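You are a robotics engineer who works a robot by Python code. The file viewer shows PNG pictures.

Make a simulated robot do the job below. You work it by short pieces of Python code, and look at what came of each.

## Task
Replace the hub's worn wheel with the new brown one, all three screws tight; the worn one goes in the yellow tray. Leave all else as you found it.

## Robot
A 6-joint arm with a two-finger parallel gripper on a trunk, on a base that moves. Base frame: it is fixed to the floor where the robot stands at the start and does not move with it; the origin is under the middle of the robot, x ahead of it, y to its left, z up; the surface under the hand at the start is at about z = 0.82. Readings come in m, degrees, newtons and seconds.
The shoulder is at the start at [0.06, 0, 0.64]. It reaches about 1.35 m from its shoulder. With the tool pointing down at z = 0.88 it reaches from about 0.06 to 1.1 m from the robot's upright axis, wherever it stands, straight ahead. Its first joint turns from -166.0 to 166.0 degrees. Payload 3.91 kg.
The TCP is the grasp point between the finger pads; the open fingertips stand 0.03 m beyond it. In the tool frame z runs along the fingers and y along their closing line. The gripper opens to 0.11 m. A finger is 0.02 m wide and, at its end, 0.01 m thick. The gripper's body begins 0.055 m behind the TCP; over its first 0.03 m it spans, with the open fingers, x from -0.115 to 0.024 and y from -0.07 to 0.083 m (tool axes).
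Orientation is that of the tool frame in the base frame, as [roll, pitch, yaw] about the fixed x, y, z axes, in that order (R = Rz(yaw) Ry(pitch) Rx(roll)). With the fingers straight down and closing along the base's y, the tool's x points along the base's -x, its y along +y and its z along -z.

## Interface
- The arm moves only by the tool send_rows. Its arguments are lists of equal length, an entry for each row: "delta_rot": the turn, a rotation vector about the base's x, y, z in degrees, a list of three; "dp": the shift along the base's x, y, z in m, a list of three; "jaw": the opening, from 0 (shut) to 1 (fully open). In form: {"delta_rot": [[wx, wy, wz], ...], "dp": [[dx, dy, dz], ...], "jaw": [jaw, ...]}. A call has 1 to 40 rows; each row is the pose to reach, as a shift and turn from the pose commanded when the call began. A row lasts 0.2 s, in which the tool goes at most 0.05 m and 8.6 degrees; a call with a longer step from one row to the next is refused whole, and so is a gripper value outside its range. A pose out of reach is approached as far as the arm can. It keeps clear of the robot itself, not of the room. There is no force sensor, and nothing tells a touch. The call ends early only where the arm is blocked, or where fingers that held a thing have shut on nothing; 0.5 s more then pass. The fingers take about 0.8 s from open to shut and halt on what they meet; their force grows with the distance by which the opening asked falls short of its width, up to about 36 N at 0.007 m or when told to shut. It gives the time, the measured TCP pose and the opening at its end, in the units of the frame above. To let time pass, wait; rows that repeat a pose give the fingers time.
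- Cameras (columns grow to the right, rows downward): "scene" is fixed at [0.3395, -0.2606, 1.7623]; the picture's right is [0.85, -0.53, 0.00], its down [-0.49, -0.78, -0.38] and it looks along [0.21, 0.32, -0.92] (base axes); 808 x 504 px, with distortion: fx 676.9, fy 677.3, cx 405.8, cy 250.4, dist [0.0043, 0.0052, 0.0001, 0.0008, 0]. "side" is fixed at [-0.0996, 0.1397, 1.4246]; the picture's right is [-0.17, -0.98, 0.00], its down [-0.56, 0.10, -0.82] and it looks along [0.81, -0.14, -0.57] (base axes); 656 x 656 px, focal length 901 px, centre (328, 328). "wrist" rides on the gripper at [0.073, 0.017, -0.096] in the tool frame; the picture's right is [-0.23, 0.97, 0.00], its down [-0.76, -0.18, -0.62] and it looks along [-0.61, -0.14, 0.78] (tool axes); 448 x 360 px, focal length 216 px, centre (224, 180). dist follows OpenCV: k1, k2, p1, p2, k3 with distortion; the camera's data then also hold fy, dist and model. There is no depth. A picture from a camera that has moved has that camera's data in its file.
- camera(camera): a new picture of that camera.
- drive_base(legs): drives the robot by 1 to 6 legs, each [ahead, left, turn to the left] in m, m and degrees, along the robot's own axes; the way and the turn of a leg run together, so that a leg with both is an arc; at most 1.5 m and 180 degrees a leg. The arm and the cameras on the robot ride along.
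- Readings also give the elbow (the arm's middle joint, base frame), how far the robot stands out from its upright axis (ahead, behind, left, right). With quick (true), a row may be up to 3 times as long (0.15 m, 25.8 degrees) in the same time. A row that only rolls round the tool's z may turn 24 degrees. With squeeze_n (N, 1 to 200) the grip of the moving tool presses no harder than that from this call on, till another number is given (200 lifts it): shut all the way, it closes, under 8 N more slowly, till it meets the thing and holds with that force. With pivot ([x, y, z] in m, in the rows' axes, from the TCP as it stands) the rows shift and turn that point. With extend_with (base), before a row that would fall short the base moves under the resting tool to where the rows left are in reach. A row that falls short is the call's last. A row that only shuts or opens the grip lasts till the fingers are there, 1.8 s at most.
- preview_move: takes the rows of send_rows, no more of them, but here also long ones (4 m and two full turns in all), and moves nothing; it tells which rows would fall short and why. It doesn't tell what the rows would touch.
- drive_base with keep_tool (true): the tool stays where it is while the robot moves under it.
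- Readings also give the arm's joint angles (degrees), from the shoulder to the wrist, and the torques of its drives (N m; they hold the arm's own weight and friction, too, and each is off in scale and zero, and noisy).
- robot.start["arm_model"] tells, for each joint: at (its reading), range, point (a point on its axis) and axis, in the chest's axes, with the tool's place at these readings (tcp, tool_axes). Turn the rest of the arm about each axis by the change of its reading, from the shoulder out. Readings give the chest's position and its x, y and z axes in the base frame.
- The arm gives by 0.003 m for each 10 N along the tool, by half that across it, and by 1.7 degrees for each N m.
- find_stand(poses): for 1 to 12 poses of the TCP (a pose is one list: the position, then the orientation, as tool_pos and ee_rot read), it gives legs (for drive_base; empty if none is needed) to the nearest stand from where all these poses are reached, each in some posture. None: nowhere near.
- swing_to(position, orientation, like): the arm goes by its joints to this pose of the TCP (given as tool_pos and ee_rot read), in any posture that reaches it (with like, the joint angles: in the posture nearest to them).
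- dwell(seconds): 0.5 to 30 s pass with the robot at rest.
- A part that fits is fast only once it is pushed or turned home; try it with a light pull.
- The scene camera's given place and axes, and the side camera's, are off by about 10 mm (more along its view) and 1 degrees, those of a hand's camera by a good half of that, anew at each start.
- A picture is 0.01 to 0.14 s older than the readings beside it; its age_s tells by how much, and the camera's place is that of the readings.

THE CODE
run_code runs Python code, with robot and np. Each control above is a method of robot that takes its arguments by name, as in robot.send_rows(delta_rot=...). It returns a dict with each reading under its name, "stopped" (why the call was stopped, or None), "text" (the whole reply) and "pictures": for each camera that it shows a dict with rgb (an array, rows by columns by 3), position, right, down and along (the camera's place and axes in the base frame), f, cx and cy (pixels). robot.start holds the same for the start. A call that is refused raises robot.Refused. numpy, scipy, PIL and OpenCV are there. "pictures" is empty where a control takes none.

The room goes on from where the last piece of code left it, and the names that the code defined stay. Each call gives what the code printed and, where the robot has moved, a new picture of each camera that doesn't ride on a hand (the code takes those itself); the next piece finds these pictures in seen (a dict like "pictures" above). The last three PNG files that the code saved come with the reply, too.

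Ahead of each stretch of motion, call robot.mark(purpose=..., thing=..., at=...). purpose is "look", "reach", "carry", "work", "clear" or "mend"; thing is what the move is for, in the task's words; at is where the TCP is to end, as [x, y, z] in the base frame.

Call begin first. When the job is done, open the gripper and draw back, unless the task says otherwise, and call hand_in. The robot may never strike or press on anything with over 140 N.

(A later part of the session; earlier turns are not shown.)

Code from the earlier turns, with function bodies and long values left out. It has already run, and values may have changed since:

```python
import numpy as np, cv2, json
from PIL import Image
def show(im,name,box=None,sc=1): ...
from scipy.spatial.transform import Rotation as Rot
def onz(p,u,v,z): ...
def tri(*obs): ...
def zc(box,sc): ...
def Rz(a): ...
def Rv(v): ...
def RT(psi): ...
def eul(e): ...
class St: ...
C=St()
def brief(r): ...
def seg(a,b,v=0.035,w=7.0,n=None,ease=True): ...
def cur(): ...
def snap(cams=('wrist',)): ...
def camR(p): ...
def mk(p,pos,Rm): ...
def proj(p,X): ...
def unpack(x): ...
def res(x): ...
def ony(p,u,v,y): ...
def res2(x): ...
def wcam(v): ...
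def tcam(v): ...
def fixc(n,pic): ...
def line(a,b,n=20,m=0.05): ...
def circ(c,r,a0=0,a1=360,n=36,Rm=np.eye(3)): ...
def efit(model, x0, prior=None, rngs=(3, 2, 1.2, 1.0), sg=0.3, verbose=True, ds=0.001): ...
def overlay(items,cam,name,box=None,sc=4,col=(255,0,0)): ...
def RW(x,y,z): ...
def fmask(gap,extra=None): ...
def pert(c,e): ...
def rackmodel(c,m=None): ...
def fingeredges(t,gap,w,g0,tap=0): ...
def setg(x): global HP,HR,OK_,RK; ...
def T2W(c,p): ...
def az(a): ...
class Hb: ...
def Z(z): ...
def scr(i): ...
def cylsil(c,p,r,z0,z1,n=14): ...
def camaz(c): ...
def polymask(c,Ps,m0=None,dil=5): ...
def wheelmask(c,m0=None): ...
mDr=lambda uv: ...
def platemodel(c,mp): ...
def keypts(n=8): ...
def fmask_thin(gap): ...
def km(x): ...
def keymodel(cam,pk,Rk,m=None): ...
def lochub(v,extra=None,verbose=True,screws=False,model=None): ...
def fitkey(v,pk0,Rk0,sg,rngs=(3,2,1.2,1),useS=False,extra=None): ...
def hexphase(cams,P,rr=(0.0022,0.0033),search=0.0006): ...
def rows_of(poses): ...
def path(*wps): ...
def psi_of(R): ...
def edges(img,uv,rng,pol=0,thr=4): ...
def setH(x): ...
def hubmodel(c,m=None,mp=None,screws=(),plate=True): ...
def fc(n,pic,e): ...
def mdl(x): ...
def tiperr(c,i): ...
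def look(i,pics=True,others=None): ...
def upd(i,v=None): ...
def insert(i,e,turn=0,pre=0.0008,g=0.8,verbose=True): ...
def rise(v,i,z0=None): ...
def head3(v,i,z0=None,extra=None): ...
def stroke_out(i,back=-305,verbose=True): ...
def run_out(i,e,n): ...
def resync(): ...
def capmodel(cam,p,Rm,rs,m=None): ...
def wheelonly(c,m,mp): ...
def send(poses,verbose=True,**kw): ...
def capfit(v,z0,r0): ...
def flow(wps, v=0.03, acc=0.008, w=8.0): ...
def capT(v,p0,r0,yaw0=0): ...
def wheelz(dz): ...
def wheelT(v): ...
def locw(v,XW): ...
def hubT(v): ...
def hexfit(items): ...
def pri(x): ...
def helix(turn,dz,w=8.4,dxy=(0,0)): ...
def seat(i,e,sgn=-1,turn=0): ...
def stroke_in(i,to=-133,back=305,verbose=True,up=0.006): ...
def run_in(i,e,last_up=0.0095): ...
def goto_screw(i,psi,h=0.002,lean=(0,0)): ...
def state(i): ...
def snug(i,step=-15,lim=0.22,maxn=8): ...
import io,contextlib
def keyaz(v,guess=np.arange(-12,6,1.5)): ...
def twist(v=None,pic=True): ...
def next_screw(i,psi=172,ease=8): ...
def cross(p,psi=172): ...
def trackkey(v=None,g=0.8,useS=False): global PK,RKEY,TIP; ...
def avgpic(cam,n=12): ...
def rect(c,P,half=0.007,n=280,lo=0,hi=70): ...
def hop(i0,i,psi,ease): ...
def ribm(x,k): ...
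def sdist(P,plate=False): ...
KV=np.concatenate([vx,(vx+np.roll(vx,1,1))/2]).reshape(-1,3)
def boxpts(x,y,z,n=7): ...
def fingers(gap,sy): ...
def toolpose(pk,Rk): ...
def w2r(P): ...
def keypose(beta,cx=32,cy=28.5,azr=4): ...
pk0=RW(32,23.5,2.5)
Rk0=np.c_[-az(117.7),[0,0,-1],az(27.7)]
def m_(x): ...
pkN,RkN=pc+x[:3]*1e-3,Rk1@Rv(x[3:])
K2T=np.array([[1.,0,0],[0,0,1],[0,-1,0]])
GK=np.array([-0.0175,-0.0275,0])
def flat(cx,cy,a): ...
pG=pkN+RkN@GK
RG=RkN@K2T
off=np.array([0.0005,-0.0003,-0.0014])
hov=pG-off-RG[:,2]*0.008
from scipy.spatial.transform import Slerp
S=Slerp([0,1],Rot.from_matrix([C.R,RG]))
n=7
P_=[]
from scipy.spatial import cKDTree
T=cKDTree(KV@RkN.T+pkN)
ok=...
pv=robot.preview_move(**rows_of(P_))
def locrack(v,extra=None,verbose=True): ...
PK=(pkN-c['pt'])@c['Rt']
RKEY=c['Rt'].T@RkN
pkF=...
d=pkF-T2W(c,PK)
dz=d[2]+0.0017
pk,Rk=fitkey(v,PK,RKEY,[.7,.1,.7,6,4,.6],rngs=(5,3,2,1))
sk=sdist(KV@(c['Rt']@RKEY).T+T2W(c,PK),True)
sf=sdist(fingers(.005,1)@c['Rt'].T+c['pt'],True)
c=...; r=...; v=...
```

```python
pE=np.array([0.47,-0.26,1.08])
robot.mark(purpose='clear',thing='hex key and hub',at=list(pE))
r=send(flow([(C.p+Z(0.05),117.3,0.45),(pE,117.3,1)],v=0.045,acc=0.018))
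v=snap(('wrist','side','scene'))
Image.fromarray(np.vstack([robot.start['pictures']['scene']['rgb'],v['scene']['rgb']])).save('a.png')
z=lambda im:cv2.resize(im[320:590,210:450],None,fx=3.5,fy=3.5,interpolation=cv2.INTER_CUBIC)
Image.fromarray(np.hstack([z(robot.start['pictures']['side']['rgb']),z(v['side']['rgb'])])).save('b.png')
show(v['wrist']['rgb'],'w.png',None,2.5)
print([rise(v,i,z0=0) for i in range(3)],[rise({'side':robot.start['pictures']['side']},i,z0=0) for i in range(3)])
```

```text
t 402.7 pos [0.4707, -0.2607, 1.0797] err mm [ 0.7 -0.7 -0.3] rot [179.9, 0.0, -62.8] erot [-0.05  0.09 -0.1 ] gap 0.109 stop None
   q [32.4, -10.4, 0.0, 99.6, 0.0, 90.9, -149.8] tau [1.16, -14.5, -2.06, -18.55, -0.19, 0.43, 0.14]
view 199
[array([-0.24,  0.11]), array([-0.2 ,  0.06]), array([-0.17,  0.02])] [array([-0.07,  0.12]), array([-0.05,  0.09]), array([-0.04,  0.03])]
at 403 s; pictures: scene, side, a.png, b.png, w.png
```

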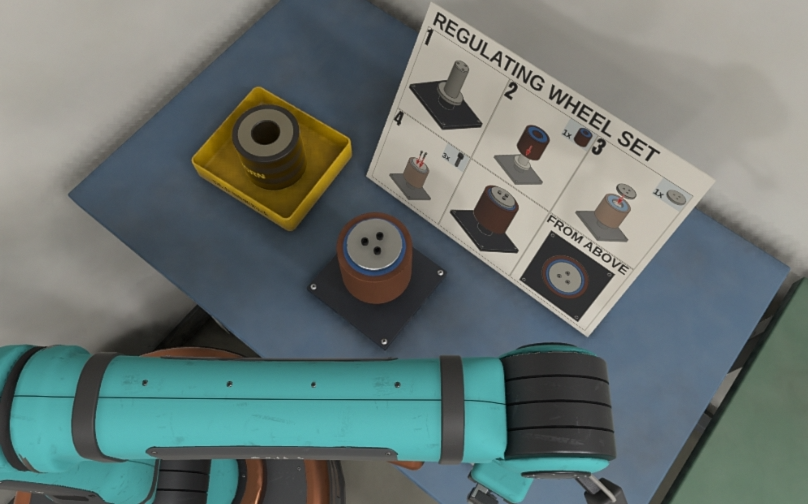

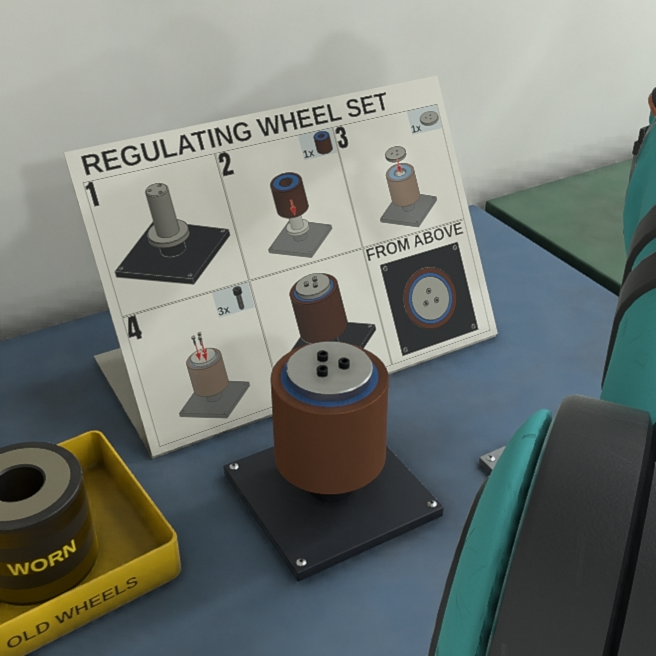

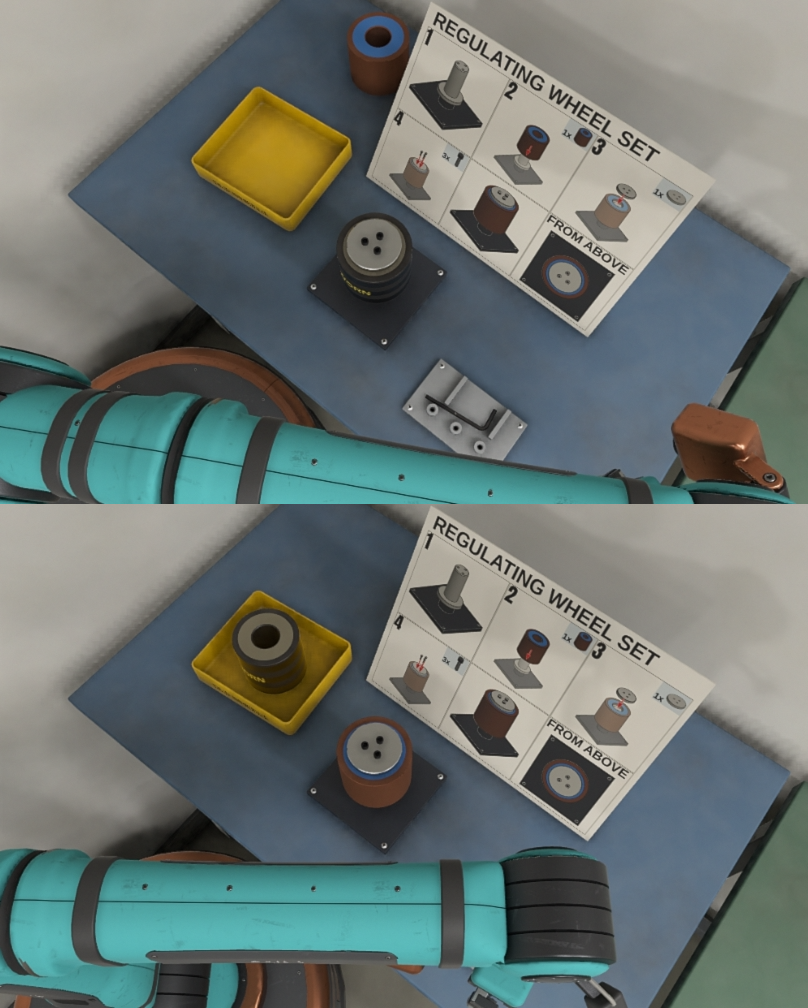

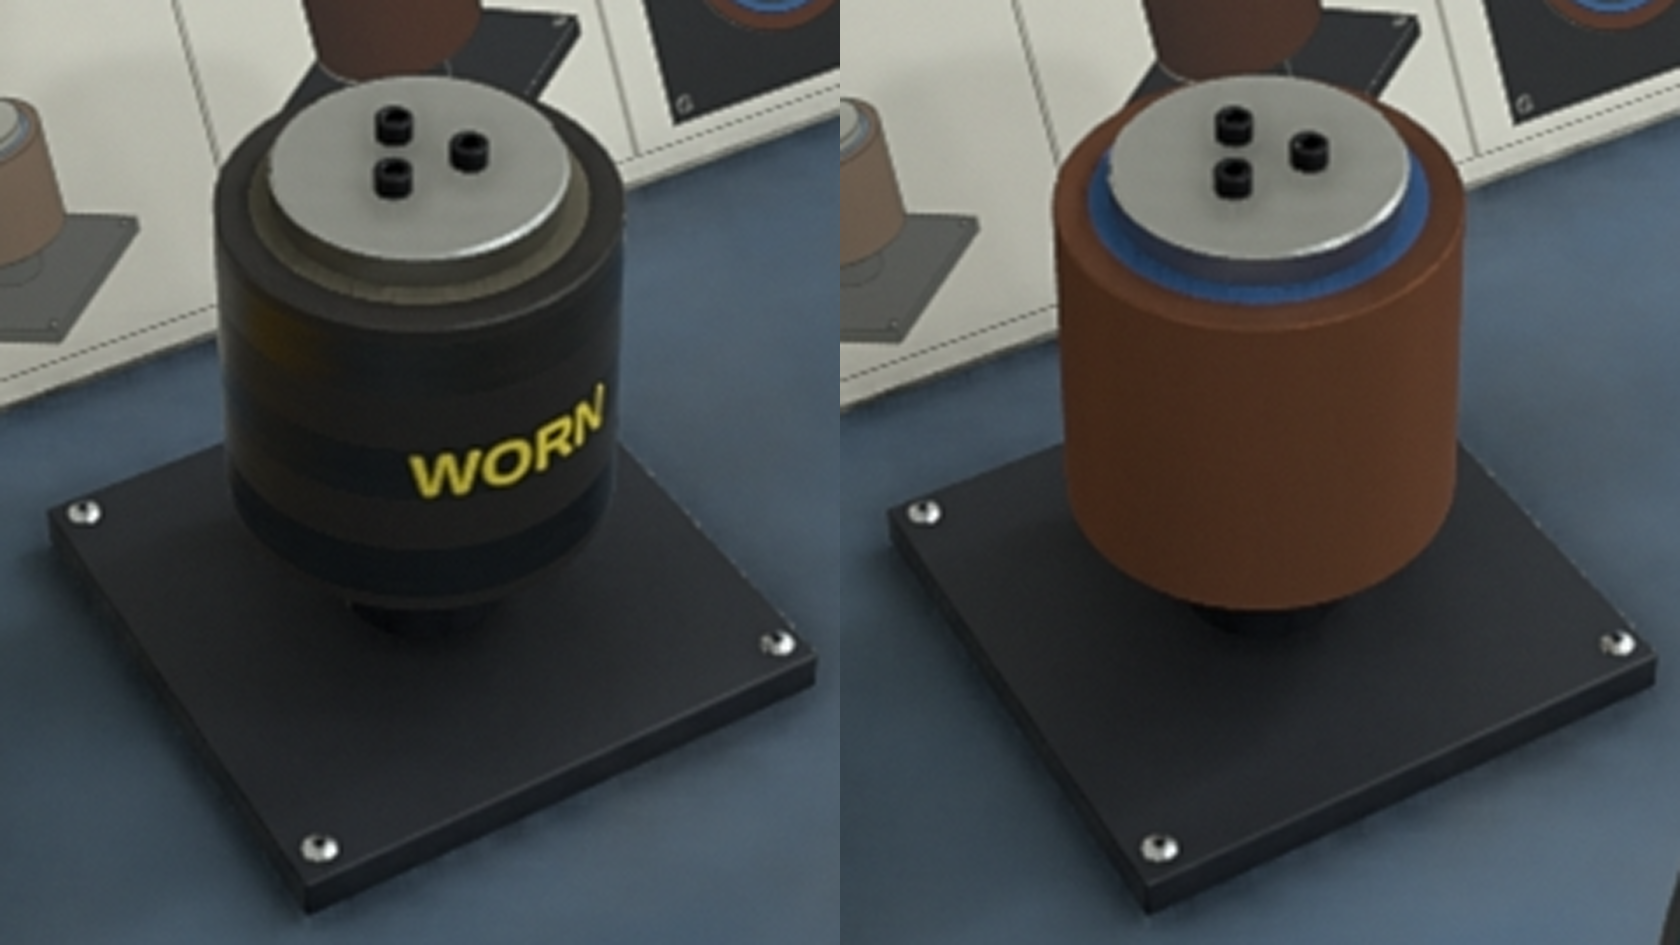

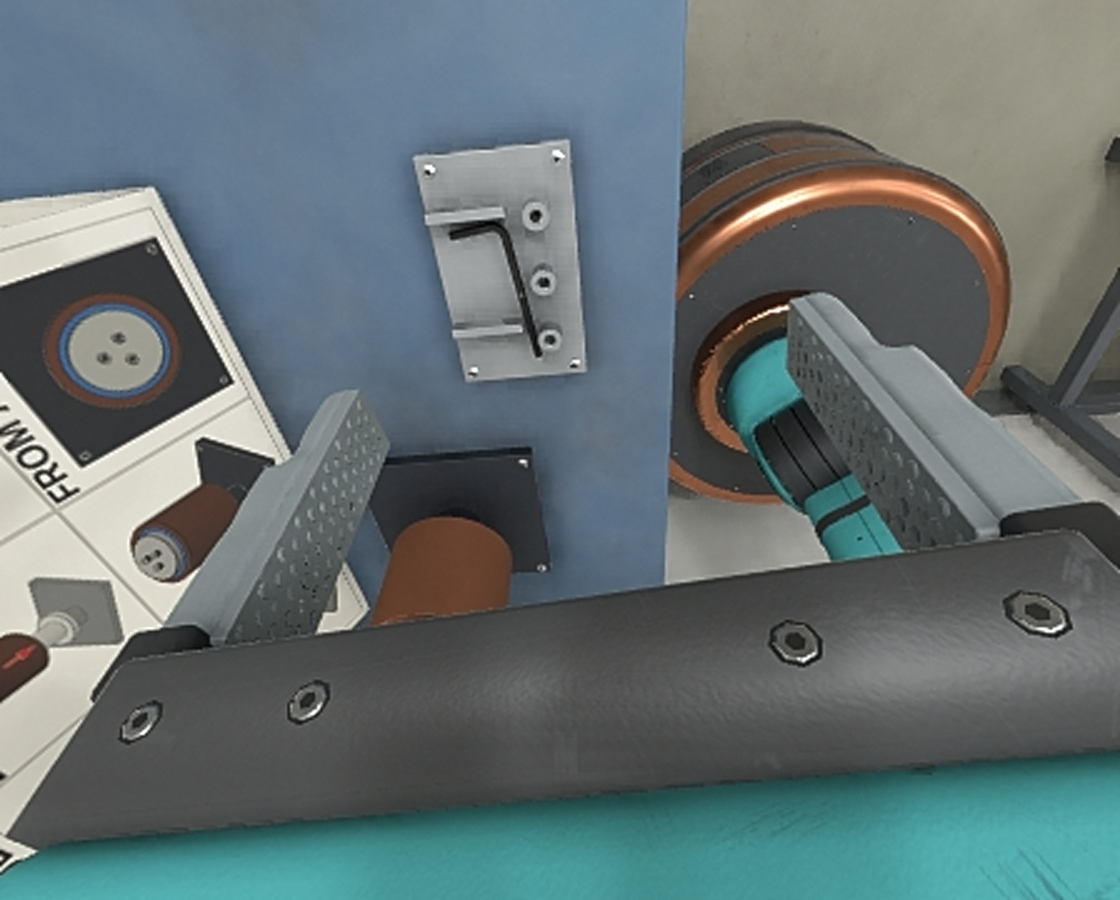

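Request:
hand_in()

```text
Handed in.
```

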